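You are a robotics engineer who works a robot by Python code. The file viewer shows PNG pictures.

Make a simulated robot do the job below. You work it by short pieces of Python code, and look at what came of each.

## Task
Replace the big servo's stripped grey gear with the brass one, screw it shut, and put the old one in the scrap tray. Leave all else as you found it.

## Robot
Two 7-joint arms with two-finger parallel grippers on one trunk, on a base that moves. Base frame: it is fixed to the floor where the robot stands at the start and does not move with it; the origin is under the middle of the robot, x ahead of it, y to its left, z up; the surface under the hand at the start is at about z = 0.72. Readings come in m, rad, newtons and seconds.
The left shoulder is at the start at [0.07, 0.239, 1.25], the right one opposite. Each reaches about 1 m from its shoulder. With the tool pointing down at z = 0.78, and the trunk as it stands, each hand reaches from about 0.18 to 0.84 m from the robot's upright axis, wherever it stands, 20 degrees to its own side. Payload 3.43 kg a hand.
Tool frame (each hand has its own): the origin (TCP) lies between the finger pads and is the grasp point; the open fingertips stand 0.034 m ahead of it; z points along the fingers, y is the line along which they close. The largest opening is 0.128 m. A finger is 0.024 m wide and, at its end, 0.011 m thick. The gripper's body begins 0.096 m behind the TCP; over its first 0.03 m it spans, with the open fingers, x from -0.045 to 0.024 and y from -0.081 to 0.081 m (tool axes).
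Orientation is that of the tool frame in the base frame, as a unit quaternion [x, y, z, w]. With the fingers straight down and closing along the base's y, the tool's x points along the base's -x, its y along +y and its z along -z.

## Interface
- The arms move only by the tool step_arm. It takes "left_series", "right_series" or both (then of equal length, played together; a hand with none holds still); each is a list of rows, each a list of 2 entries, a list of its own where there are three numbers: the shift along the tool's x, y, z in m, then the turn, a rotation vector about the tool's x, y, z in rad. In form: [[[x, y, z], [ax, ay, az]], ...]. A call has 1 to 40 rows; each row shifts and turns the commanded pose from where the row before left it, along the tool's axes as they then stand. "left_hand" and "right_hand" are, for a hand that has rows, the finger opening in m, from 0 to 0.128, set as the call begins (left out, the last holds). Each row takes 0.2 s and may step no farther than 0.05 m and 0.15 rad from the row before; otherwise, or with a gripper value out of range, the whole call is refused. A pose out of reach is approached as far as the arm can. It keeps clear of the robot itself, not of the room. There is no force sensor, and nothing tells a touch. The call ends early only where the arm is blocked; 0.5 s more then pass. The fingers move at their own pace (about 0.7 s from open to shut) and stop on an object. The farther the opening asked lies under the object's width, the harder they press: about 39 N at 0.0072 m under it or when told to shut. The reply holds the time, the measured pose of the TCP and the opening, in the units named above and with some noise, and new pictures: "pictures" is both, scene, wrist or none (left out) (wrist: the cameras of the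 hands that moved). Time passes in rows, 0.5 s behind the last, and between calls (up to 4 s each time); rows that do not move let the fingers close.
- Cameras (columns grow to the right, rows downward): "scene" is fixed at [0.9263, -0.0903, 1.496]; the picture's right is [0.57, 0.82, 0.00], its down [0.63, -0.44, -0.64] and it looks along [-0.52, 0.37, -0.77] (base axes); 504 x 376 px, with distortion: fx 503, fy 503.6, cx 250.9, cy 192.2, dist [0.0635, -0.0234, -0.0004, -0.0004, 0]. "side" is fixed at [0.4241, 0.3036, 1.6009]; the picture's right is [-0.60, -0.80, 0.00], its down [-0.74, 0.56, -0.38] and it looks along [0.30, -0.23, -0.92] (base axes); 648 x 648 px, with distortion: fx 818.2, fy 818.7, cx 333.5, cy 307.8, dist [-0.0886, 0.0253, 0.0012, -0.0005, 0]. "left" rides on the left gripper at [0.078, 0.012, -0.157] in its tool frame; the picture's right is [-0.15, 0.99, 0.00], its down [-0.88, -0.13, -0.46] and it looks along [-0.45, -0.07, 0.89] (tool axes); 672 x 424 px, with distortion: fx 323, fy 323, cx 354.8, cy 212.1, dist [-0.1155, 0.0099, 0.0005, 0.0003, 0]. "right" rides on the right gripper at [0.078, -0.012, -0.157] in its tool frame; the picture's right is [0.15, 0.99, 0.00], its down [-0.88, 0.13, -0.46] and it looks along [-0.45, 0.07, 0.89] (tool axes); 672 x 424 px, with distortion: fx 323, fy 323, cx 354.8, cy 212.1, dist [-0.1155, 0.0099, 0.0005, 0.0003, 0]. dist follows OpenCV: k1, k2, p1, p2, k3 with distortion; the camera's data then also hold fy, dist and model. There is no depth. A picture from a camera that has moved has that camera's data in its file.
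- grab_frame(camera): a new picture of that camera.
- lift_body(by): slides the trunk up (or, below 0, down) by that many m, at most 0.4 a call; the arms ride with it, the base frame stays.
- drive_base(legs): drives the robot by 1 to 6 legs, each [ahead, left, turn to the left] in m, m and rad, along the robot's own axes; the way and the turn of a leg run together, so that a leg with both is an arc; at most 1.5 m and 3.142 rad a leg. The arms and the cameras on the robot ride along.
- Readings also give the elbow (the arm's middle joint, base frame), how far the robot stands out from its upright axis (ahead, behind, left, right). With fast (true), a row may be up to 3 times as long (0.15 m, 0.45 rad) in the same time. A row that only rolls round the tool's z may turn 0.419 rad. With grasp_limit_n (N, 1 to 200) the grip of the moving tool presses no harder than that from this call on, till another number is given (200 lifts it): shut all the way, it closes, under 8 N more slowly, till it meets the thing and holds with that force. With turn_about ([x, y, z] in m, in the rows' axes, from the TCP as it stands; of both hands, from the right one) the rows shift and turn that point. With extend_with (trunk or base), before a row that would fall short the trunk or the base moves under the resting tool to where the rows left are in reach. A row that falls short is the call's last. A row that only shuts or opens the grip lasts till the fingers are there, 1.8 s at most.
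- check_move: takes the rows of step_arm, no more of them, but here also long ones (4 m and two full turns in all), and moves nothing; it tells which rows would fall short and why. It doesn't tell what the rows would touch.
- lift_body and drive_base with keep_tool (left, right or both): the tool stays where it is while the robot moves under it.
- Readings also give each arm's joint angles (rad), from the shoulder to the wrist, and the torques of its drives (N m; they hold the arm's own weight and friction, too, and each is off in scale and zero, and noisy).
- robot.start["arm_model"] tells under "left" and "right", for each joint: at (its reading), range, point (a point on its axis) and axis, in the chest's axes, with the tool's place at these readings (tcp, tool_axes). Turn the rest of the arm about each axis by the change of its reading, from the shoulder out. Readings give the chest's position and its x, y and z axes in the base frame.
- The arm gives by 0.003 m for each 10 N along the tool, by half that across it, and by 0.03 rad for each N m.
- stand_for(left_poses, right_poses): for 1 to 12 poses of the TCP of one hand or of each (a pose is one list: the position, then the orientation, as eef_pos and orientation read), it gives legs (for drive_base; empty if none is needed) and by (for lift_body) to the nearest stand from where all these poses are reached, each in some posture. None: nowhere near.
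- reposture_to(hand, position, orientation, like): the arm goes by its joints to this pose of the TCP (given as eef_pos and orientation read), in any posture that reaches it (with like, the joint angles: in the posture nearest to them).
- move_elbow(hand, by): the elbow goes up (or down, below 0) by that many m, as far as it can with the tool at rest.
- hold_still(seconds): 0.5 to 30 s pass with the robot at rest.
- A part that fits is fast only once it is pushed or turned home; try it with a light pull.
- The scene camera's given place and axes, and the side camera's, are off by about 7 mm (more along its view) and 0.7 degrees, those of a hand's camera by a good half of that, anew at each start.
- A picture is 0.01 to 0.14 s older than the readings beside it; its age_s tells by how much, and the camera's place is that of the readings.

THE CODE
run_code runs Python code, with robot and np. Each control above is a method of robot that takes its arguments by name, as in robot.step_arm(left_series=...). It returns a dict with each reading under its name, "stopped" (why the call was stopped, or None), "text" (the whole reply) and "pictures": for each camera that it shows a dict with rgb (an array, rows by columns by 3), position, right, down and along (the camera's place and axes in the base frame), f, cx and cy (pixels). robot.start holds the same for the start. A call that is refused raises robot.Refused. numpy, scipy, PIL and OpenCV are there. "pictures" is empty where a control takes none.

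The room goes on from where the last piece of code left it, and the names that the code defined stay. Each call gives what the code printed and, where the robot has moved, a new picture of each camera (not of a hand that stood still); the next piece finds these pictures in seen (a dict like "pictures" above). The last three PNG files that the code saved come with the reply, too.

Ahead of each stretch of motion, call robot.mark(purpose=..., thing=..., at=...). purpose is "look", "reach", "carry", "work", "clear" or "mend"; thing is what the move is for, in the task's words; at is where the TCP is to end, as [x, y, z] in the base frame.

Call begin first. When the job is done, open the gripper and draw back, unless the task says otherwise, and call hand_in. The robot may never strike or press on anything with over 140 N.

Request:
begin()

```text
The code runs in /workdir/runs/start0.
time: 0.0
left_eef_pos: [0.3788, 0.3576, 0.9617]
left_orientation: [0.0, 1.0, 0.0, -0.001]
left_width: 0.128
left_joint angles: [1.991, -0.408, 2.248, 2.454, -1.436, -0.962, -1.955]
left_joint torques: [20.37, -0.17, -5.32, 0.35, 0.17, -0.07, 0.0]
left_elbow: [0.4448, 0.0943, 1.3998]
right_eef_pos: [0.6163, -0.0811, 0.9763]
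right_orientation: [0.0, 1.0, 0.0, 0.0]
right_width: 0.128
right_joint angles: [1.223, 0.374, -1.15, 1.669, -1.883, 1.874, -1.963]
right_joint torques: [26.08, -0.24, 7.86, 2.97, 0.0, 0.39, -0.25]
right_elbow: [0.4611, -0.3656, 1.1242]
trunk travel left (down, up): [-0.731, 0.209]
robot x, y, heading: [-0.0008, -0.0005, 0.0]
stands out: [0.669, 0.299, 0.439, 0.447]
chest position: [0.0062, 0.0003, 1.2498]
chest axes: [[1.0, 0.0, -0.0043], [0.0, 1.0, 0.0003], [0.0043, -0.0003, 1.0]]
at 0 s; pictures: scene, right, left, side
```

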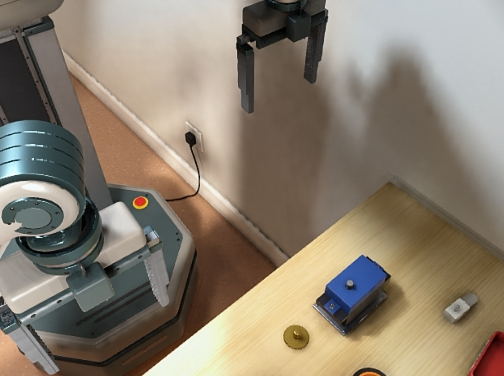

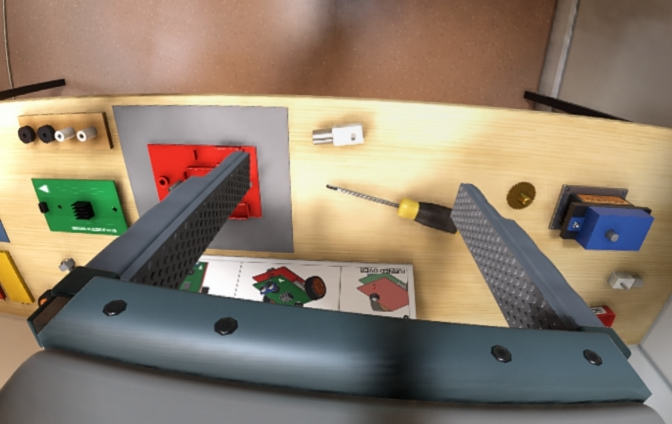

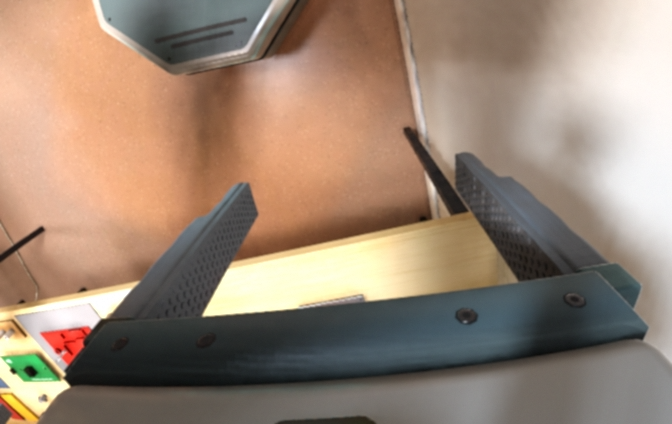

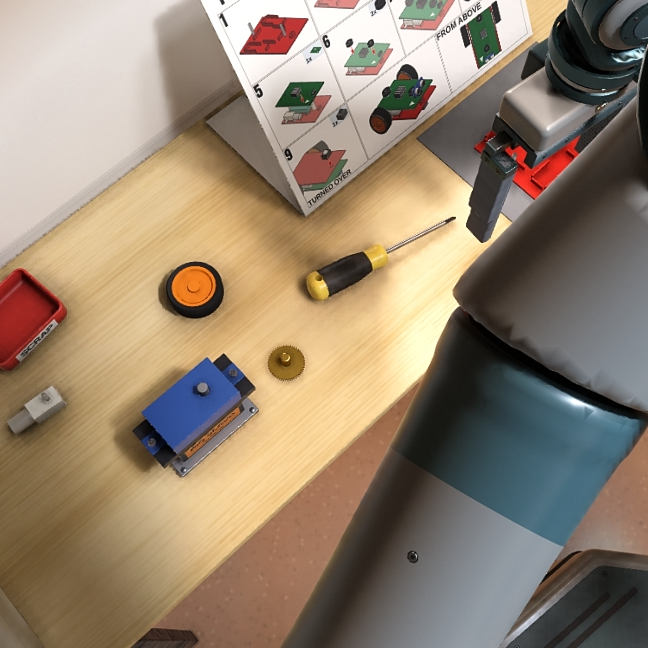

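```python
import cv2, numpy as np
from PIL import Image
from scipy.spatial.transform import Rotation as R
print(robot.start.keys())
P=robot.start['pictures']
for k,v in P.items(): print(k,{a:(b if a!='rgb' else b.shape) for a,b in v.items()})
def crop(pic,x0,y0,x1,y1,s,name):
    im=pic['rgb'] if isinstance(pic,dict) else pic
    c=cv2.resize(np.ascontiguousarray(im[y0:y1,x0:x1]),None,fx=s,fy=s,interpolation=cv2.INTER_CUBIC)
    Image.fromarray(c).save(name)
crop(P['side'],110,320,330,500,5,'a.png')
crop(P['scene'],270,230,420,360,7,'b.png')
crop(P['right'],490,160,672,330,6,'c.png')
print(robot.start['arm_model'])
```

```text
dict_keys(['stopped', 'text', 'time', 'left_eef_pos', 'left_orientation', 'left_width', 'left_joint angles', 'left_joint torques', 'left_elbow', 'right_eef_pos', 'right_orientation', 'right_width', 'right_joint angles', 'right_joint torques', 'right_elbow', 'trunk travel left (down, up)', 'robot x, y, heading', 'stands out', 'chest position', 'chest axes', 'pictures', 'arm_model'])
scene {'position': array([ 0.9263, -0.0903,  1.496 ]), 'right': array([0.5743, 0.8187, 0.    ]), 'down': array([ 0.63  , -0.4419, -0.6386]), 'along': array([-0.5228,  0.3668, -0.7695]), 'f': 503.0, 'cx': 250.9, 'cy': 192.2, 'fy': 503.6, 'dist': array([ 0.0635, -0.0234, -0.0004, -0.0004,  0.    ]), 'model': 'radial', 'age_s': 0.048, 'rgb': (376, 504, 3)}
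right {'position': array([ 0.5387, -0.092 ,  1.1314]), 'right': array([-1.472e-01,  9.892e-01, -2.000e-04]), 'down': array([0.8809, 0.1312, 0.4548]), 'along': array([ 0.4498,  0.0667, -0.8907]), 'f': 323.0, 'cx': 354.8, 'cy': 212.1, 'fy': 323.0, 'dist': array([-0.1155,  0.0099,  0.0005,  0.0003,  0.    ]), 'model': 'radial', 'age_s': 0.028, 'rgb': (424, 672, 3)}
left {'position': array([0.3021, 0.3693, 1.1202]), 'right': array([ 1.470e-01,  9.891e-01, -7.000e-04]), 'down': array([ 0.8809, -0.1305,  0.4551]), 'along': array([ 0.45  , -0.0675, -0.8905]), 'f': 323.0, 'cx': 354.8, 'cy': 212.1, 'fy': 323.0, 'dist': array([-0.1155,  0.0099,  0.0005,  0.0003,  0.    ]), 'model': 'radial', 'age_s': 0.044, 'rgb': (424, 672, 3)}
side {'position': array([0.4241, 0.3036, 1.6009]), 'right': array([-0.6044, -0.7967,  0.    ]), 'down': array([-0.7368,  0.5589, -0.3804]), 'along': array([ 0.3031, -0.2299, -0.9248]), 'f': 818.2, 'cx': 333.5, 'cy': 307.8, 'fy': 818.7, 'dist': array([-0.0886,  0.0253,  0.0012, -0.0005,  0.    ]), 'model': 'radial', 'age_s': 0.033, 'rgb': (648, 648, 3)}
{'left': {'at': [1.9916, -0.40858, 2.24868, 2.45463, -1.43641, -0.9622, -1.95547], 'range': [[-1.15192, 2.96706], [-0.40143, 2.56563], [-2.56563, 2.56563], [0.03491, 2.51327], [-2.86234, 2.86234], [-2.00713, 2.00713], [-3.00197, 3.00197]], 'point': [[0.0646, 0.1636, 0.0006], [0.0646, 0.2398, 0.0006], [0.172, 0.1887, 0.0492], [0.4404, 0.0929, 0.1483], [0.4386, 0.1847, 0.0831], [0.3692, 0.3587, -0.0483], [0.3696, 0.3587, -0.1033]], 'axis': [[0.0, -1.0, 0.0003], [-0.4125, 0.0002, 0.911], [-0.836, 0.3971, -0.3787], [-0.0944, 0.5757, 0.8122], [0.3035, -0.7603, 0.5742], [0.927, 0.3751, 0.0067], [-0.0074, 0.0003, 1.0]], 'slides': [False, False, False, False, False, False, False], 'tcp': [0.3709, 0.3586, -0.2843], 'tool_axes':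 [[-1.0, 0.0001, -0.0074], [0.0002, 1.0, -0.0003], [0.0074, -0.0003, -1.0]]}, 'right': {'at': [1.2226, 0.37298, -1.15052, 1.66853, -1.88269, 1.87396, -1.9635], 'range': [[-1.15192, 2.96706], [-0.40143, 2.56563], [-2.56563, 2.56563], [0.03491, 2.51327], [-2.86234, 2.86234], [-2.00713, 2.00713], [-3.00197, 3.00197]], 'point': [[0.0646, -0.163, 0.0007], [0.0646, -0.2391, 0.0007], [0.1773, -0.286, -0.0396], [0.4549, -0.3675, -0.1249], [0.5239, -0.2817, -0.1018], [0.607, -0.0799, -0.0329], [0.6074, -0.0799, -0.0879]], 'axis': [[0.0, -1.0, 0.0003], [-0.3371, -0.0002, -0.9415], [0.8767, -0.3645, -0.3138], [0.1678, -0.3796, 0.9098], [0.3631, 0.8818, 0.301], [-0.9238, 0.3828, -0.0072], [0.0076, -0.0003, -1.0]], 'slides': [False, False, False, False, False, False, False], 'tcp': [0.6088, -0.0799, -0.2689], 'tool_axes': [[-1.0, 0.0002, -0.0076], [0.0002, 1.0, -0.0003], [0.0076, -0.0003, -1.0]]}}
at 0 s; pictures: a.png, b.png, c.png
```

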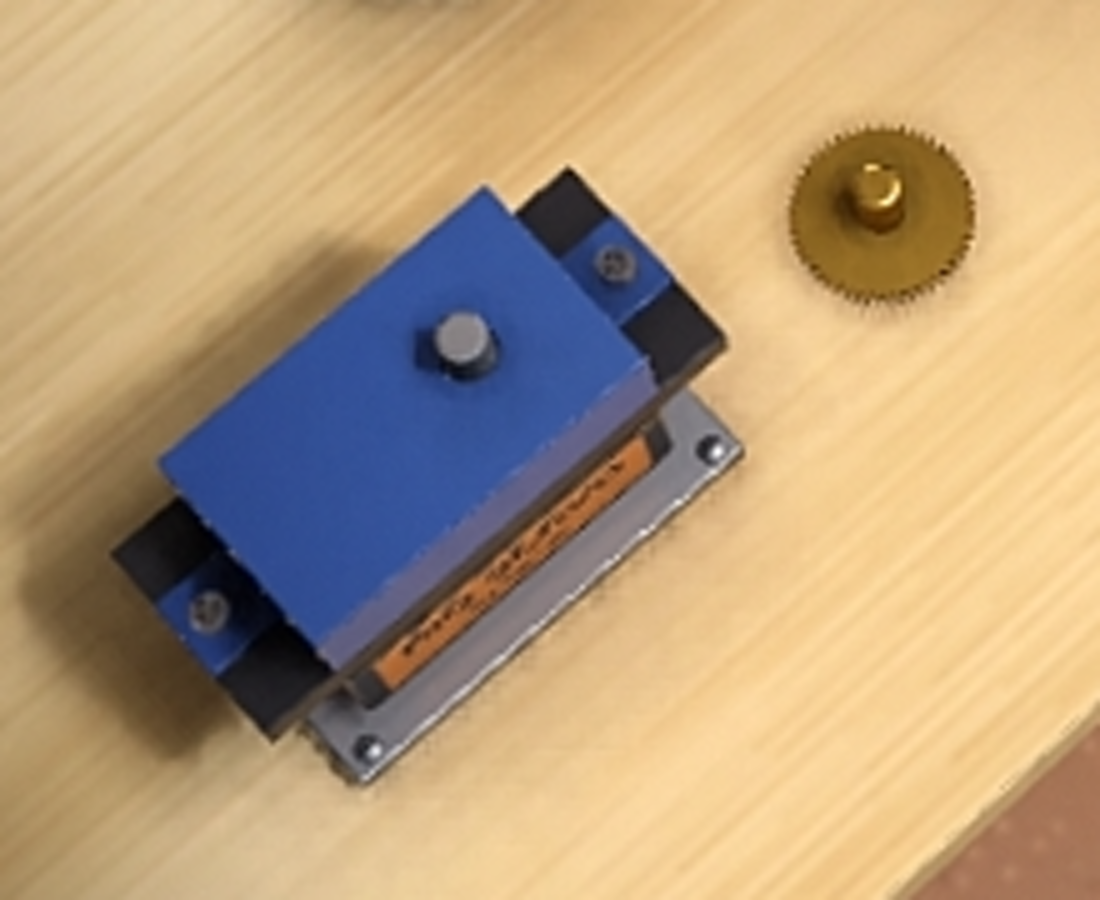

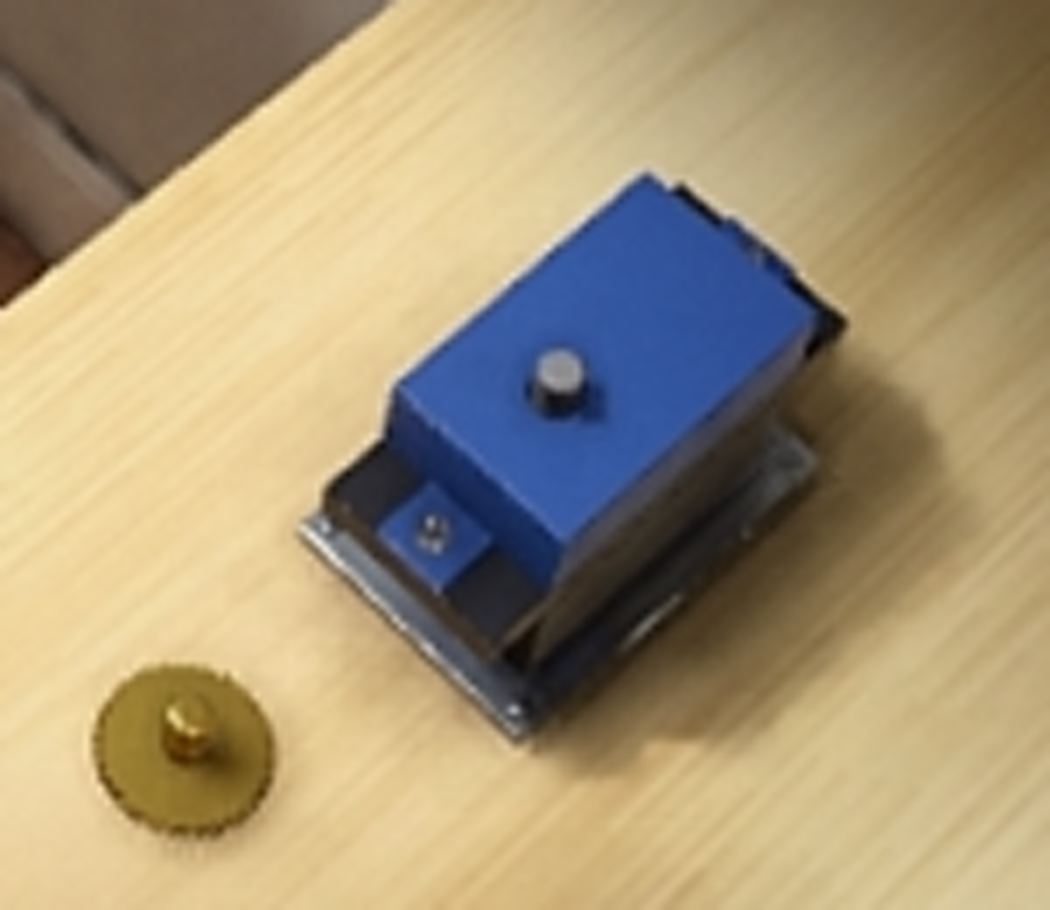

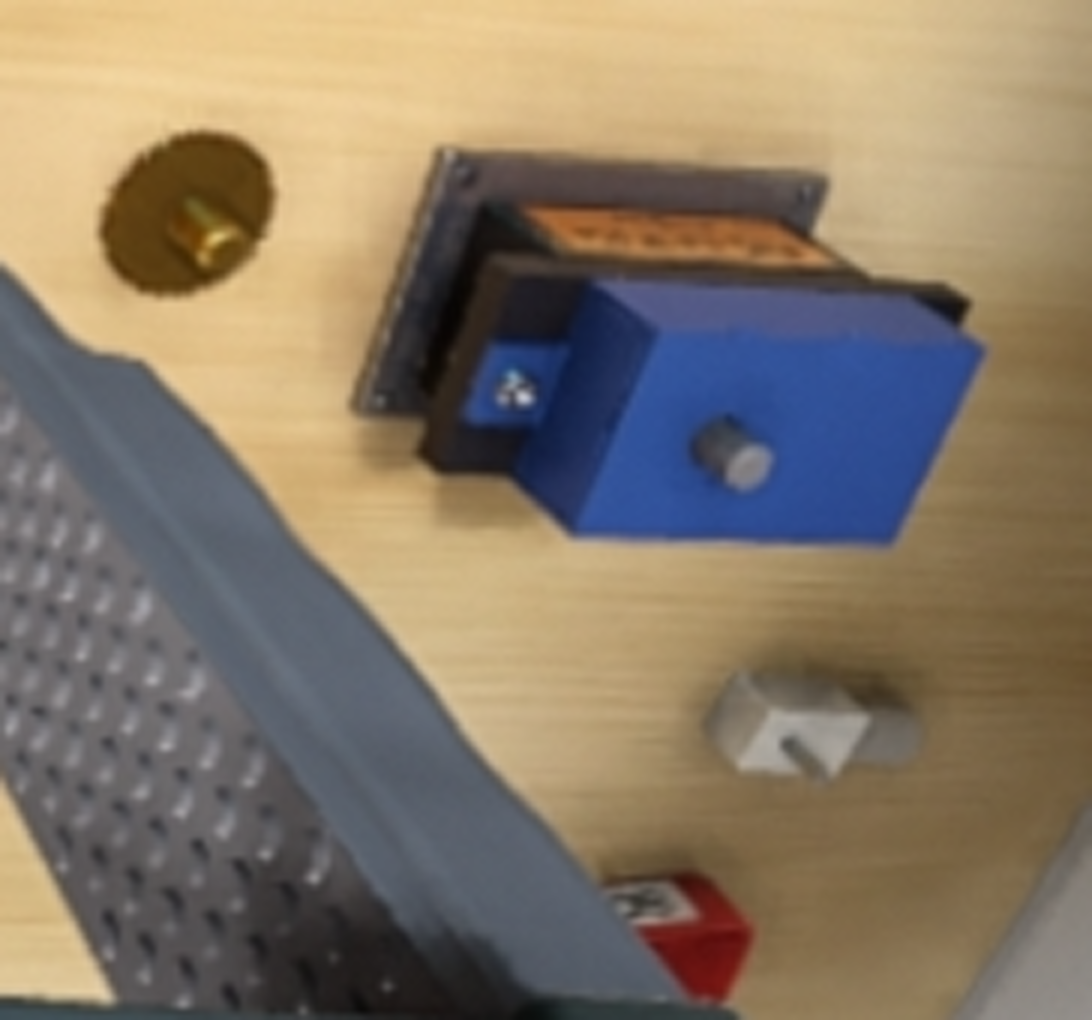

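```python
def K(p): return np.array([[p['f'],0,p['cx']],[0,p.get('fy',p['f']),p['cy']],[0,0,1.]])
def Rm(p):
    M=np.array([p['right'],p['down'],p['along']],float); u,s,vt=np.linalg.svd(M); return u@vt
def proj(p,X):
    X=np.atleast_2d(np.array(X,float)); c=(X-p['position'])@Rm(p).T
    uv,_=cv2.projectPoints(c,np.zeros(3),np.zeros(3),K(p),np.array(p['dist'],float)); return uv.reshape(-1,2)
def ray(p,uv):
    n=cv2.undistortPointsIter(np.array(uv,float).reshape(-1,1,2),K(p),np.array(p['dist'],float),None,None,(3,100,1e-10)).reshape(2)
    d=Rm(p).T@np.array([n[0],n[1],1]); return np.array(p['position'],float),d/np.linalg.norm(d)
def onz(p,uv,z):
    o,d=ray(p,uv); return o+d*(z-o[2])/d[2]
def tri(obs):
    A=np.zeros((3,3));b=np.zeros(3);rs=[ray(p,uv) for p,uv in obs]
    for o,d in rs:
        M=np.eye(3)-np.outer(d,d);A+=M;b+=M@o
    X=np.linalg.solve(A,b)
    return X,[float(np.linalg.norm(np.cross(X-o,d))) for o,d in rs]
def grab(cam,n=1):
    ims=[]
    for i in range(n):
        r=robot.grab_frame(camera=cam); p=r['pictures'][cam]; ims.append(p['rgb'].astype(float))
    p=dict(p); p['rgb']=np.clip(np.mean(ims,0),0,255).astype(np.uint8); return p
np.set_printoptions(precision=4,suppress=True,linewidth=160)
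r=robot.grab_frame(camera='side'); print(r['text'])
S0=grab('side',6); C0=grab('scene',6); R0=grab('right',6); L0=grab('left',3)
def uc(u,v,x0,y0,s): return (x0+(u+0.5)/s-0.5,y0+(v+0.5)/s-0.5)
pts={'shaft':[(462,337),(561,371),(748,466)],'scrA':[(616,264),(432,532),(514,390)],'brasstop':[(876,183),(187,712),(224,246)],
'lid1':[(647,357),(396,385),(657,334)],'lid2':[(485,186),(567,545),(577,537)],'lid3':[(158,462),(820,311),(891,545)],'lid4':[(318,645),(648,172),(986,349)],
'plate1':[(746,452),(298,528),(443,148)]}
for k,v in pts.items():
    o=[(P['side'],uc(*v[0],110,320,5)),(P['scene'],uc(*v[1],270,230,7)),(P['right'],uc(*v[2],490,160,6))]
    print(k,tri(o),tri(o[:2])[0],tri(o[::2])[0])
crop(S0,0,0,648,648,2,'a.png')
crop(R0,0,80,672,340,2,'b.png')
```

```text
taken
shaft (array([0.6925, 0.2636, 0.8068]), [0.003234961005350778, 0.004140218277242963, 0.00468730348555005]) [0.6948 0.2624 0.8046] [0.6914 0.265  0.8097]
scrA (array([0.6966, 0.2272, 0.7756]), [0.0034263651461789854, 0.003100796078497111, 0.003962294473937265]) [0.6986 0.226  0.7753] [0.6961 0.2285 0.7774]
brasstop (array([0.6877, 0.1675, 0.7409]), [0.004470829882763299, 0.0028781215261034815, 0.004842989774172189]) [0.6902 0.1661 0.7423] [0.6872 0.1687 0.7427]
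lid1 (array([0.6703, 0.2356, 0.7958]), [0.0027270625455179305, 0.003427619686538624, 0.004408074806674293]) [0.6724 0.2345 0.794 ] [0.669  0.2366 0.7989]
lid2 (array([0.7209, 0.2415, 0.7955]), [0.0029481140031253432, 0.0041365316231047914, 0.004919978674736309]) [0.7232 0.24   0.7933] [0.7193 0.2427 0.7989]
lid3 (array([0.7114, 0.3271, 0.7968]), [0.003226315755956424, 0.004008569738874482, 0.004122974462397582]) [0.7134 0.3263 0.7946] [0.7106 0.3285 0.7992]
lid4 (array([0.6607, 0.3217, 0.7964]), [0.002851793195811945, 0.004667466195726598, 0.0049827663337922235]) [0.6629 0.321  0.7925] [0.6593 0.3228 0.8002]
plate1 (array([0.6605, 0.2243, 0.7235]), [0.0037367636701063607, 0.0031828783042666085, 0.004684086742511713]) [0.6629 0.2231 0.7231] [0.6596 0.2253 0.7262]
at 0 s; pictures: a.png, b.png
```

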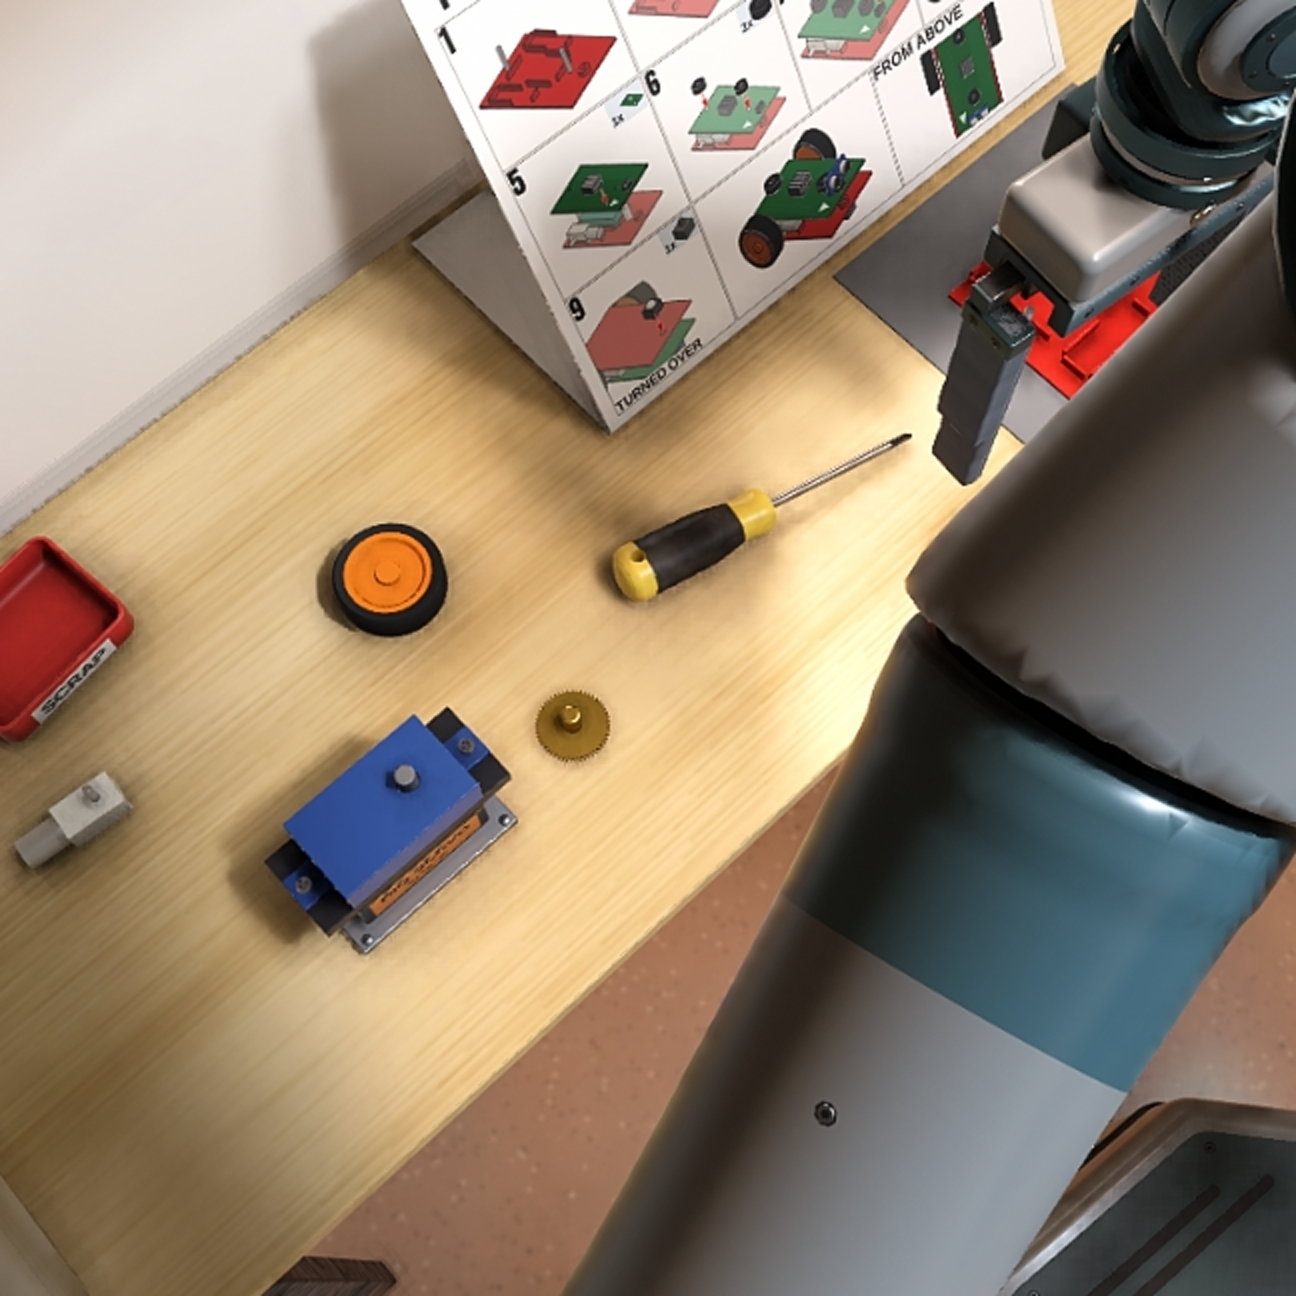

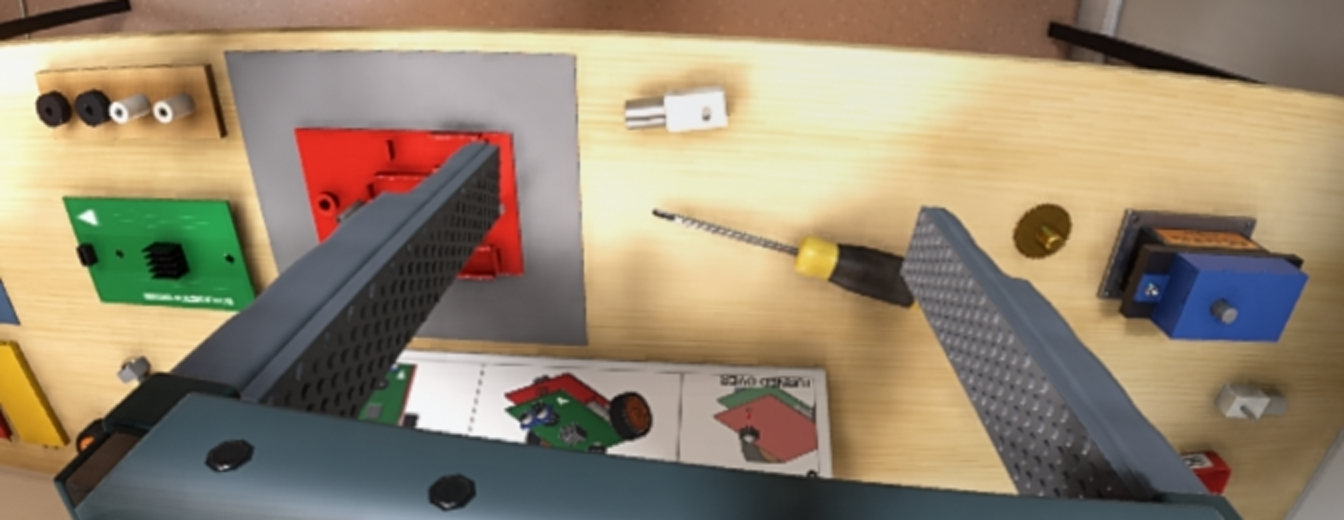

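```python
def s2(u,v): return uc(u,v,0,0,2)
def r2(u,v): return uc(u,v,0,80,2)
print('tip',tri([(S0,s2(911,436)),(R0,r2(653,212))]))
print('collar',tri([(S0,s2(772,503)),(R0,r2(799,254))]))
print('mat corner',tri([(S0,s2(834,277)),(R0,r2(587,345))]))
print('card corner',tri([(S0,s2(611,432)),(R0,r2(827,369))]))
for n,uv in dict(edge1=(320,1250),edge2=(840,755),back1=(30,535),back2=(410,245),left1=(0,1185),left2=(90,1290),tray1=(40,540),tray2=(132,625),tray3=(10,742),wheel=(390,585),hend=(615,580),motor=(75,820),cardback=(412,244)).items():
    print(n,onz(S0,s2(*uv),0.725))
print('scene corner',onz(C0,(390,182),0.72),onz(C0,(504,262),0.72),onz(C0,(143,375),0.72))
print('wall floor',onz(C0,(270,262),0.0),onz(C0,(100,100),0.0))
crop(S0,295,200,470,315,7,'a.png')
crop(R0,315,170,475,245,7,'b.png')
crop(C0,0,0,504,376,2,'c.png')
```

```text
tip (array([ 0.716 , -0.1066,  0.7169]), [0.0025543238522863668, 0.0025543238522866695])
collar (array([ 0.7251, -0.0035,  0.7347]), [0.0029262753175543746, 0.0029262753175543664])
mat corner (array([ 0.8393, -0.147 ,  0.708 ]), [0.0016887757955039984, 0.0016887757955039214])
card corner (array([0.8252, 0.0413, 0.7239]), [0.003449113342060022, 0.0034491133420601573])
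edge1 [0.5413 0.4353 0.725 ]
edge2 [0.5858 0.0597 0.725 ]
back1 [0.9838 0.3581 0.725 ]
back2 [1.0169 0.0618 0.725 ]
left1 [0.6667 0.5525 0.725 ]
left2 [0.5946 0.5403 0.725 ]
tray1 [0.9772 0.3548 0.725 ]
tray2 [0.8954 0.3377 0.725 ]
tray3 [0.8756 0.4304 0.725 ]
wheel [0.8249 0.2032 0.725 ]
hend [0.7478 0.0965 0.725 ]
motor [0.8129 0.4228 0.725 ]
cardback [1.0167 0.0604 0.725 ]
scene corner [0.5393 0.5261 0.72  ] [0.7888 0.5549 0.72  ] [ 0.6014 -0.0638  0.72  ]
wall floor [0.2048 0.4967 0.    ] [-0.9236  0.3752  0.    ]
at 0 s; pictures: a.png, b.png, c.png
```

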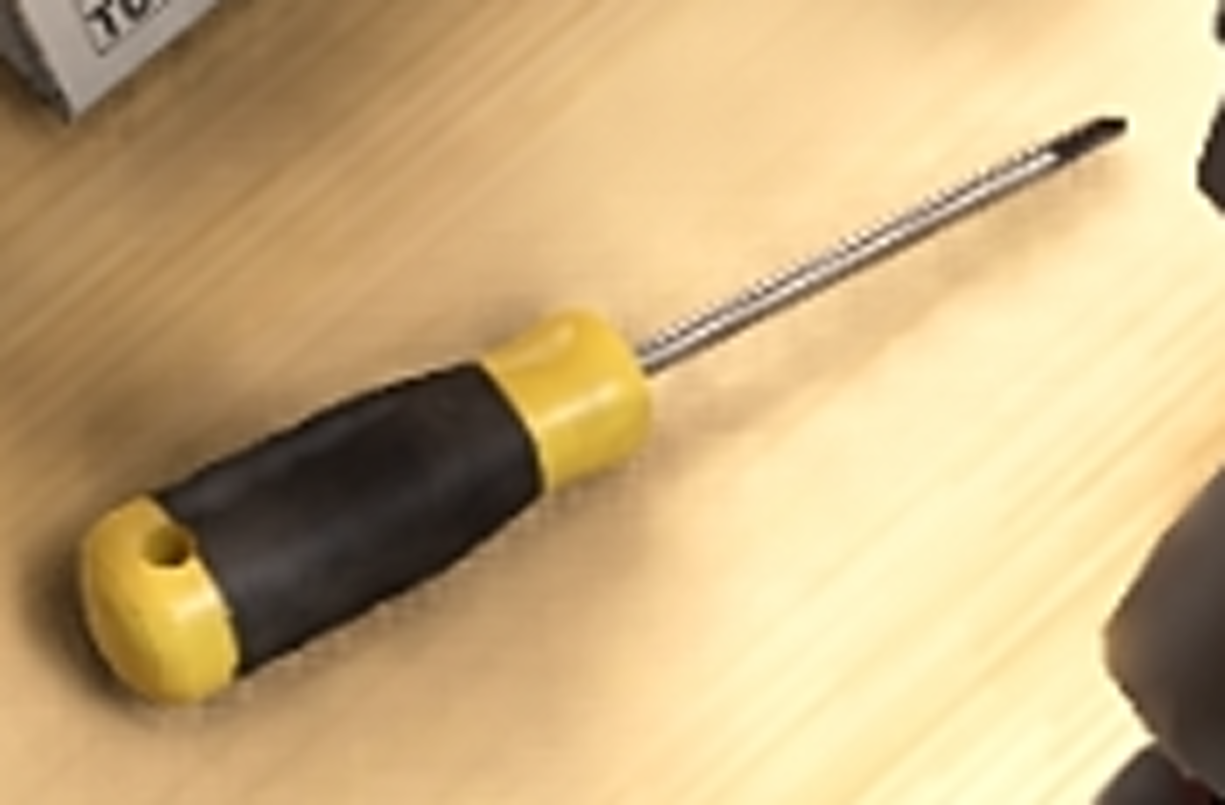

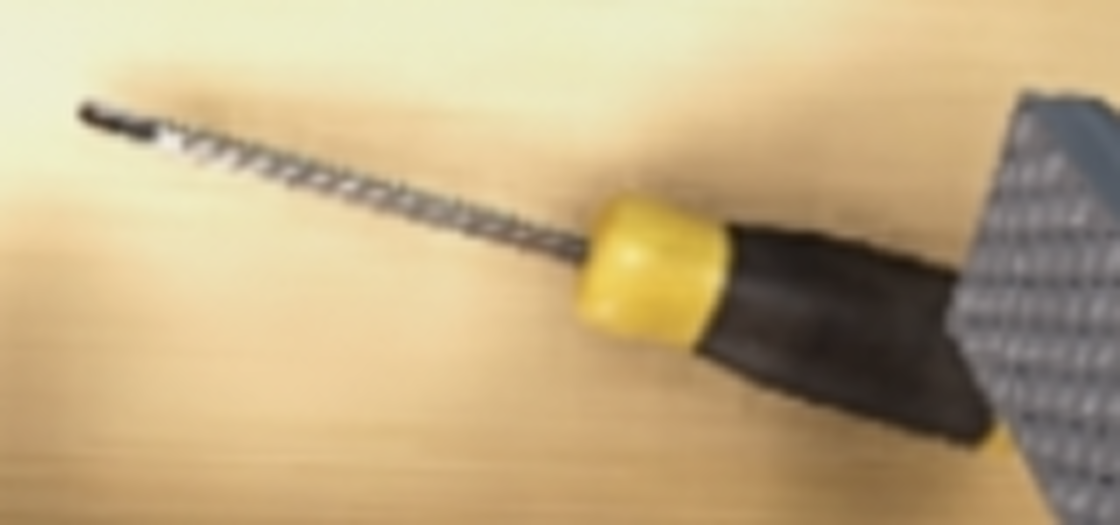

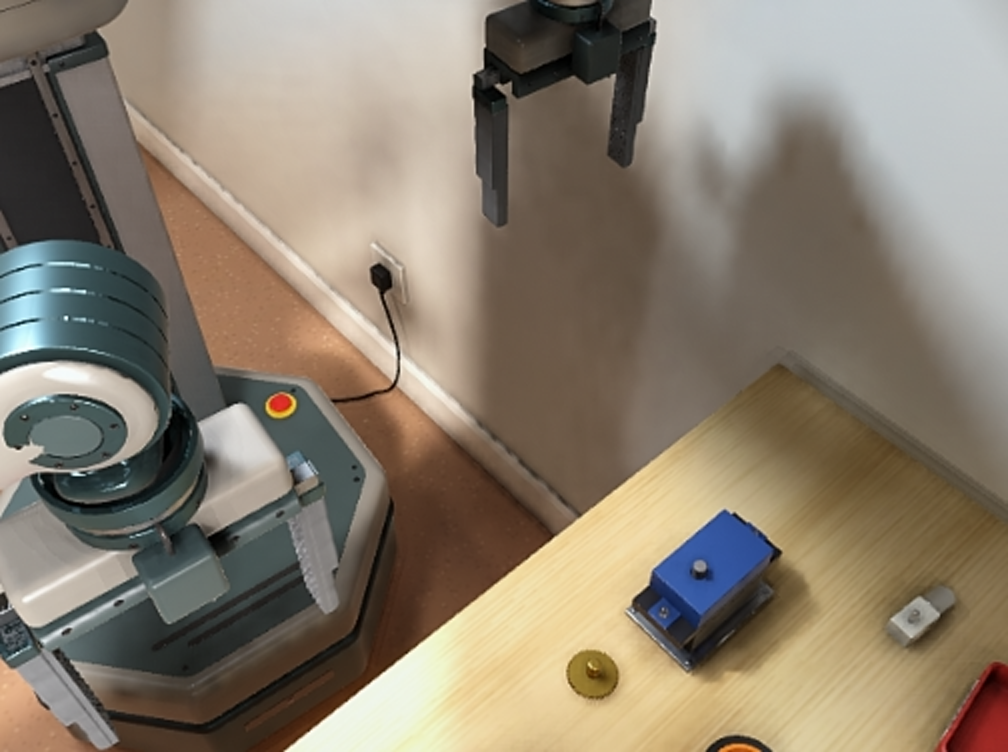

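```python
from scipy.optimize import least_squares
AM=robot.start['arm_model']
def fk(h,q,chest=None):
    m=AM[h]; Rr=np.eye(3); t=np.zeros(3); pts=[]
    for i in range(7):
        p=np.array(m['point'][i]); a=np.array(m['axis'][i]); a=a/np.linalg.norm(a)
        pts.append(Rr@p+t)
        Ri=R.from_rotvec(a*(q[i]-m['at'][i])).as_matrix()
        t=Rr@(p-Ri@p)+t; Rr=Rr@Ri
    tcp=Rr@np.array(m['tcp'])+t; Rt=Rr@np.array(m['tool_axes']).T
    pts=np.array(pts)
    if chest is not None:
        cp,cR=chest; tcp=cR@tcp+cp; Rt=cR@Rt; pts=pts@cR.T+cp
    return tcp,Rt,pts
def chest_of(r): return np.array(r['chest position']),np.array(r['chest axes']).T
def chest_at(x,y,th,z): 
    Rz=R.from_euler('z',th).as_matrix(); return np.array([x,y,z])+Rz@np.array([0.007,0,0]),Rz
for h in('left','right'):
    print(fk(h,robot.start[h+'_joint angles'],chest_of(robot.start)))
    print(fk(h,np.zeros(7)))
def ik(h,pos,Rt,chest,q0,w=1e-3):
    lo,hi=np.array(AM[h]['range']).T
    q0=np.clip(q0,lo+1e-4,hi-1e-4)
    def f(q):
        t,Rr,_=fk(h,q,chest); return np.r_[t-pos,0.3*R.from_matrix(Rr@Rt.T).as_rotvec(),w*(q-q0)]
    s=least_squares(f,q0,bounds=(lo,hi)); return s.x,np.linalg.norm(s.fun[:6])
def down(yaw):  # yaw 0: tool x = -base x
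    return R.from_euler('z',yaw).as_matrix()@np.diag([-1.,1,-1])
r=robot.check_move(left_series=[[[-0.3,-0.3,0],[0,0,0]]]); print(r)
print(robot.stand_for(right_poses=[[0.685,0.337,0.95,0,1,0,0],[0.697,0.227,0.95,0,1,0,0]],left_poses=[[0.92,0.39,0.78,0,1,0,0],[0.69,0.26,0.8,0,1,0,0],[0.73,0.01,0.76,0.707,0.707,0,0]]))
```

```text
(array([0.376 , 0.3595, 0.9639]), array([[-1.    , -0.0008,  0.0034],
       [-0.0009,  1.    ,  0.0007],
       [-0.0034,  0.0007, -1.    ]]), array([[0.0708, 0.1639, 1.2502],
       [0.0708, 0.2401, 1.2502],
       [0.1785, 0.1891, 1.2983],
       [0.4474, 0.0934, 1.3961],
       [0.4453, 0.1852, 1.3309],
       [0.3753, 0.3593, 1.1999],
       [0.3755, 0.3594, 1.1449]]))
(array([ 0.069 ,  0.2394, -1.0005]), array([[-1.    ,  0.0003,  0.0044],
       [ 0.0002,  1.    , -0.0002],
       [-0.0044, -0.0002, -1.    ]]), array([[ 0.0646,  0.1636,  0.0006],
       [ 0.0646,  0.2398,  0.0006],
       [ 0.0651,  0.2397, -0.1279],
       [ 0.0991,  0.2396, -0.4277],
       [ 0.067 ,  0.2396, -0.5356],
       [ 0.068 ,  0.2395, -0.7645],
       [ 0.0682,  0.2395, -0.8195]]))
(array([ 0.6141, -0.0801,  0.9786]), array([[-1.    ,  0.0015,  0.0043],
       [ 0.0015,  1.    ,  0.    ],
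       [-0.0043,  0.    , -1.    ]]), array([[ 0.0708, -0.1627,  1.2502],
       [ 0.0708, -0.2388,  1.2502],
       [ 0.1833, -0.2858,  1.2094],
       [ 0.4605, -0.3676,  1.123 ],
       [ 0.5296, -0.2818,  1.1459],
       [ 0.6131, -0.0801,  1.2147],
       [ 0.6133, -0.0801,  1.1597]]))
(array([ 0.069 , -0.2394, -1.0002]), array([[-1.    , -0.    ,  0.0043],
       [-0.    ,  1.    , -0.0005],
       [-0.0043, -0.0005, -1.    ]]), array([[ 0.0646, -0.163 ,  0.0007],
       [ 0.0646, -0.2391,  0.0007],
       [ 0.0652, -0.2392, -0.1278],
       [ 0.0992, -0.2392, -0.4275],
       [ 0.067 , -0.2393, -0.5353],
       [ 0.068 , -0.2394, -0.7642],
       [ 0.0682, -0.2394, -0.8192]]))
{'stopped': None, 'text': "left hand would fall short: row 1 (row 1: the arm would meet the robot's body; short by 0.373 m and 0.0 rad; another posture of the arm reaches the last pose; with extend_with the robot looks for a place from which the rows are in reach)", 'left hand would fall short': "row 1 (row 1: the arm would meet the robot's body; short by 0.373 m and 0.0 rad; another posture of the arm reaches the last pose; with extend_with the robot looks for a place from which the rows are in reach)", 'pictures': {}}
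{'stopped': None, 'text': 'legs: [[0.3, 0.15, 0.0]]\nby: 0.0', 'legs': [[0.3, 0.15, 0.0]], 'by': 0.0, 'pictures': {}}
at 0 s; pictures: scene, side
```

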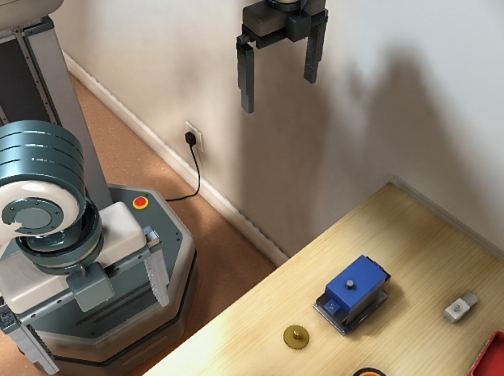

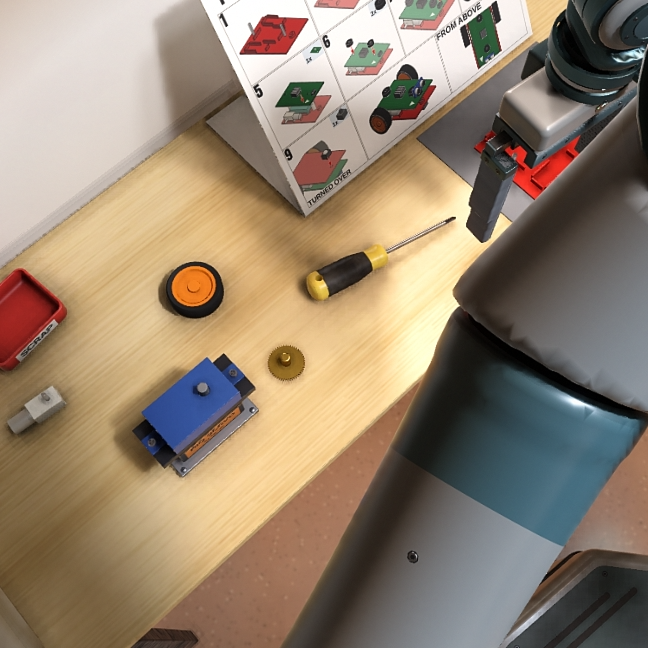

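```python
def wall_d(p): return (0.485+0.108*p[0]-p[1])/np.hypot(1,0.108)
def swivels(h,pos,Rt,chest,n=36):
    """all postures for a tool pose: list of (swivel deg [0 down, 90 outside, 180 up], q, elbow)"""
    cp,cR=chest; sg=1 if h=='left' else -1
    S=cR@np.array(AM[h]['point'][1])+cp; W=np.array(pos)-Rt[:,2]*0.236
    d=np.linalg.norm(W-S); a=0.4297;b=0.3385
    if d>0.764: return []
    u=(W-S)/d; x=(a*a-b*b+d*d)/(2*d); rr=np.sqrt(max(a*a-x*x,0))
    dn=np.array([0,0,-1.]); dn-=u*(dn@u); dn/=np.linalg.norm(dn); out=np.cross(dn,u)*(-sg)
    if out@(cR[:,1]*sg)<0: out=-out
    lo,hi=np.array(AM[h]['range']).T; res=[]
    q=np.array([0.5,0.2,0,1.5,0,-1.*sg,0])
    for ang in np.arange(-40,230,10):
        E=S+u*x+rr*(dn*np.cos(np.radians(ang))+out*np.sin(np.radians(ang)))
        def f(q3):
            _,_,p=fk(h,np.r_[q3,0,0,0],chest); return np.r_[p[5]-W,0.3*(p[3]-E)]
        s=least_squares(f,q[:4]); q[:4]=s.x
        if np.any(q[:4]<lo[:4]) or np.any(q[:4]>hi[:4]): continue
        _,R0_,_=fk(h,np.r_[q[:4],0,0,0],chest); _,Ra,_=fk(h,np.r_[q[:4],0.1,0,0],chest);_,Rb,_=fk(h,np.r_[q[:4],0,0.1,0],chest);_,Rc,_=fk(h,np.r_[q[:4],0,0,0.1],chest)
        s5=np.sign(R.from_matrix(R0_.T@Ra).as_rotvec()[2]); v6=R.from_matrix(R0_.T@Rb).as_rotvec(); s7=np.sign(R.from_matrix(R0_.T@Rc).as_rotvec()[2])
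        ax=int(np.argmax(abs(v6))); s6=np.sign(v6[ax])
        e=R.from_matrix(R0_.T@Rt).as_euler('ZXZ' if ax==0 else 'ZYZ')
        wr=lambda x:(x+np.pi)%(2*np.pi)-np.pi
        for e1 in (e,np.array([wr(e[0]+np.pi),-e[1],wr(e[2]+np.pi)])):
            qq=np.r_[q[:4],e1[0]*s5,e1[1]*s6,e1[2]*s7]
            if np.all(qq>lo) and np.all(qq<hi): res.append((ang,qq,fk(h,qq,chest)[2][3]))
    return res
def summ(h,pos,Rt,chest,sgn=None):
    rs=swivels(h,pos,Rt,chest)
    ok=sorted({a for a,q,E in rs if wall_d(E)>0.11}); al=sorted({a for a,q,E in rs})
    return ('none' if not al else f'{al[0]}..{al[-1]} minwall {min(wall_d(E) for a,q,E in rs):.2f} ok:'+','.join(map(str,ok)))
import time; t=time.time()
for st in [(0.25,0.0,20,1.25),(0.28,-0.05,25,1.25),(0.28,-0.1,30,1.25),(0.28,-0.05,25,1.35)]:
    ch=chest_at(st[0],st[1],np.radians(st[2]),st[3]); print(st)
    print('  R B',summ('right',[0.685,0.337,0.95],down(0),ch))
    print('  L servo',summ('left',[0.69,0.27,0.80],down(0.11+np.pi/2),ch))
    print('  L collar',summ('left',[0.725,0.01,0.757],down(np.pi/2),ch))
    print('  L tray',summ('left',[0.915,0.385,0.78],R.from_euler('y',-0.25).as_matrix()@down(0),ch))
print(time.time()-t)
```

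```text
(0.25, 0.0, 20, 1.25)
  R B 50..150 minwall 0.47 ok:50,60,70,80,90,100,110,120,130,140,150
  L servo 50..140 minwall -0.01 ok:
  L collar 0..140 minwall 0.23 ok:0,10,20,30,40,50,60,70,80,90,100,110,120,130,140
  L tray -30..140 minwall 0.04 ok:-30,-20,-10,0,10,20,30,40
(0.28, -0.05, 25, 1.25)
  R B 50..150 minwall 0.48 ok:50,60,70,80,90,100,110,120,130,140,150
  L servo 50..140 minwall 0.01 ok:
  L collar 20..140 minwall 0.23 ok:20,30,40,50,60,70,80,90,100,110,120,130,140
  L tray -30..140 minwall 0.07 ok:-30,-20,-10,0,10,20,30,40,50,140
(0.28, -0.1, 30, 1.25)
  R B 50..150 minwall 0.49 ok:50,60,70,80,90,100,110,120,130,140,150
  L servo 40..140 minwall 0.05 ok:40,50,140
  L collar 20..140 minwall 0.24 ok:20,30,40,50,60,70,80,90,100,110,120,130,140
  L tray -40..140 minwall 0.14 ok:-40,-30,-20,-10,0,10,20,30,40,50,60,70,80,90,100,110,120,130,140
(0.28, -0.05, 25, 1.35)
  R B 30..140 minwall 0.48 ok:30,40,50,60,70,80,90,100,110,120,130,140
  L servo -20..130 minwall 0.03 ok:-20,-10,0,10,20,30,40
  L collar -10..130 minwall 0.25 ok:-10,0,10,20,30,40,50,60,70,80,90,100,110,120,130
  L tray -40..140 minwall 0.12 ok:-40,-30,-20,-10,0,10,20,30,40,50,60,70,80,90,100,110,120,130,140
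7.249341011047363
at 0 s; pictures: none, as the robot has not moved
```

```python
def circ(h,pos,zt,st):
    sg=1 if h=='left' else -1
    Rz=R.from_euler('z',np.radians(st[2])).as_matrix()
    S=np.array([st[0],st[1],st[3]])+Rz@np.array([0.0716,0.239*sg,0]); W=np.array(pos)-np.array(zt)*0.236
    d=np.linalg.norm(W-S);a=0.4297;b=0.3385
    if d>0.76: return d,None,None
    u=(W-S)/d; x=(a*a-b*b+d*d)/(2*d); rr=np.sqrt(a*a-x*x)
    dn=np.array([0,0,-1.]); dn-=u*(dn@u); dn/=np.linalg.norm(dn); out=np.cross(dn,u)
    if out@(Rz[:,1]*sg)<0: out=-out
    an=np.radians(np.arange(40,141,10)); E=S+u*x+rr*(np.outer(np.cos(an),dn)+np.outer(np.sin(an),out))
    j2=np.arcsin(((E-S)/a)@(Rz[:,1]*sg))
    return d,min(wall_d(e) for e in E),j2[2]
rows=[]
for bx in np.arange(0.2,0.41,0.03):
  for by in np.arange(-0.27,0.01,0.03):
    for th in range(20,61,5):
      for z in (1.15,1.2,1.25,1.3):
        st=(bx,by,th,z); D=[0,0,-1]
        a=circ('right',[0.685,0.337,0.95],D,st); b=circ('left',[0.69,0.27,0.80],D,st); b2=circ('left',[0.69,0.27,0.9],D,st); c=circ('left',[0.725,0.01,0.757],D,st)
        t_=circ('left',[0.91,0.38,0.77],[0.38,0.18,-0.906],st)
        if a[1] is None or b[1] is None or c[1] is None or t_[1] is None: continue
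        if a[0]>0.72 or a[2]<-0.33 or c[2]<-0.33 or t_[0]>0.745: continue
        rows.append((min(b[1],b2[1],t_[1]),)+st+(a[0],a[2],b[0],c[0],c[2],t_[0]))
rows.sort(reverse=True)
for x in rows[:25]: print(np.round(x,3))
print('legs',onz(R0,(65,83),0),onz(R0,(526,96),0),onz(L0,(410,130),0))
print('base',onz(C0,(160,190),0.27),onz(C0,(193,238),0.27),onz(C0,(178,315),0.27),onz(C0,(80,358),0.27))
crop(R0,0,0,672,424,2,'a.png')
```

```text
[ 0.188  0.38  -0.27  55.     1.15   0.69  -0.161  0.589  0.531 -0.07   0.742]
[ 0.174  0.38  -0.27  50.     1.2    0.71  -0.283  0.58   0.529  0.026  0.734]
[ 0.172  0.38  -0.27  50.     1.15   0.711 -0.291  0.568  0.512  0.015  0.721]
[ 0.163  0.38  -0.24  55.     1.2    0.659 -0.086  0.584  0.544 -0.1    0.739]
[ 0.161  0.38  -0.24  55.     1.15   0.66  -0.096  0.572  0.527 -0.114  0.726]
[ 0.156  0.35  -0.24  50.     1.2    0.684 -0.173  0.588  0.554 -0.07   0.743]
[ 0.155  0.38  -0.21  60.     1.2    0.608  0.086  0.59   0.557 -0.223  0.745]
[ 0.154  0.35  -0.24  50.     1.15   0.685 -0.181  0.576  0.537 -0.08   0.73 ]
[ 0.153  0.38  -0.21  60.     1.15   0.609  0.076  0.578  0.541 -0.239  0.732]
[ 0.15   0.38  -0.24  50.     1.25   0.683 -0.202  0.58   0.548 -0.011  0.735]
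[ 0.148  0.32  -0.24  45.     1.15   0.711 -0.281  0.579  0.547 -0.041  0.734]
[ 0.147  0.38  -0.24  50.     1.2    0.68  -0.206  0.564  0.526 -0.018  0.719]
[ 0.146  0.35  -0.21  55.     1.15   0.634  0.002  0.582  0.553 -0.21   0.736]
[ 0.145  0.38  -0.24  50.     1.15   0.681 -0.216  0.551  0.509 -0.032  0.705]
[ 0.144  0.35  -0.24  45.     1.25   0.708 -0.297  0.583  0.557  0.02   0.739]
[ 0.141  0.38  -0.21  55.     1.25   0.632 -0.021  0.585  0.562 -0.135  0.741]
[ 0.141  0.38  -0.24  45.     1.3    0.71  -0.33   0.581  0.557  0.069  0.735]
[ 0.141  0.35  -0.24  45.     1.2    0.705 -0.299  0.567  0.536  0.016  0.722]
[ 0.14   0.32  -0.21  50.     1.15   0.661 -0.081  0.586  0.564 -0.176  0.741]
[ 0.139  0.35  -0.24  45.     1.15   0.706 -0.308  0.554  0.519  0.006  0.709]
[ 0.137  0.38  -0.21  55.     1.2    0.629 -0.027  0.569  0.541 -0.145  0.724]
[ 0.136  0.38  -0.24  45.     1.25   0.704 -0.326  0.56   0.531  0.071  0.715]
[ 0.135  0.38  -0.21  55.     1.15   0.63  -0.038  0.557  0.524 -0.161  0.711]
[ 0.135  0.35  -0.21  50.     1.25   0.658 -0.099  0.589  0.573 -0.109  0.745]
[ 0.133  0.38  -0.24  45.     1.2    0.701 -0.329  0.543  0.508  0.065  0.698]
legs [ 0.7396 -1.1388  0.    ] [0.5749 0.5137 0.    ] [0.5789 0.5216 0.    ]
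base [-0.0796  0.2632  0.27  ] [0.1387 0.2542 0.27  ] [0.326  0.0973 0.27  ] [ 0.2857 -0.1549  0.27  ]
at 0 s; pictures: a.png
```

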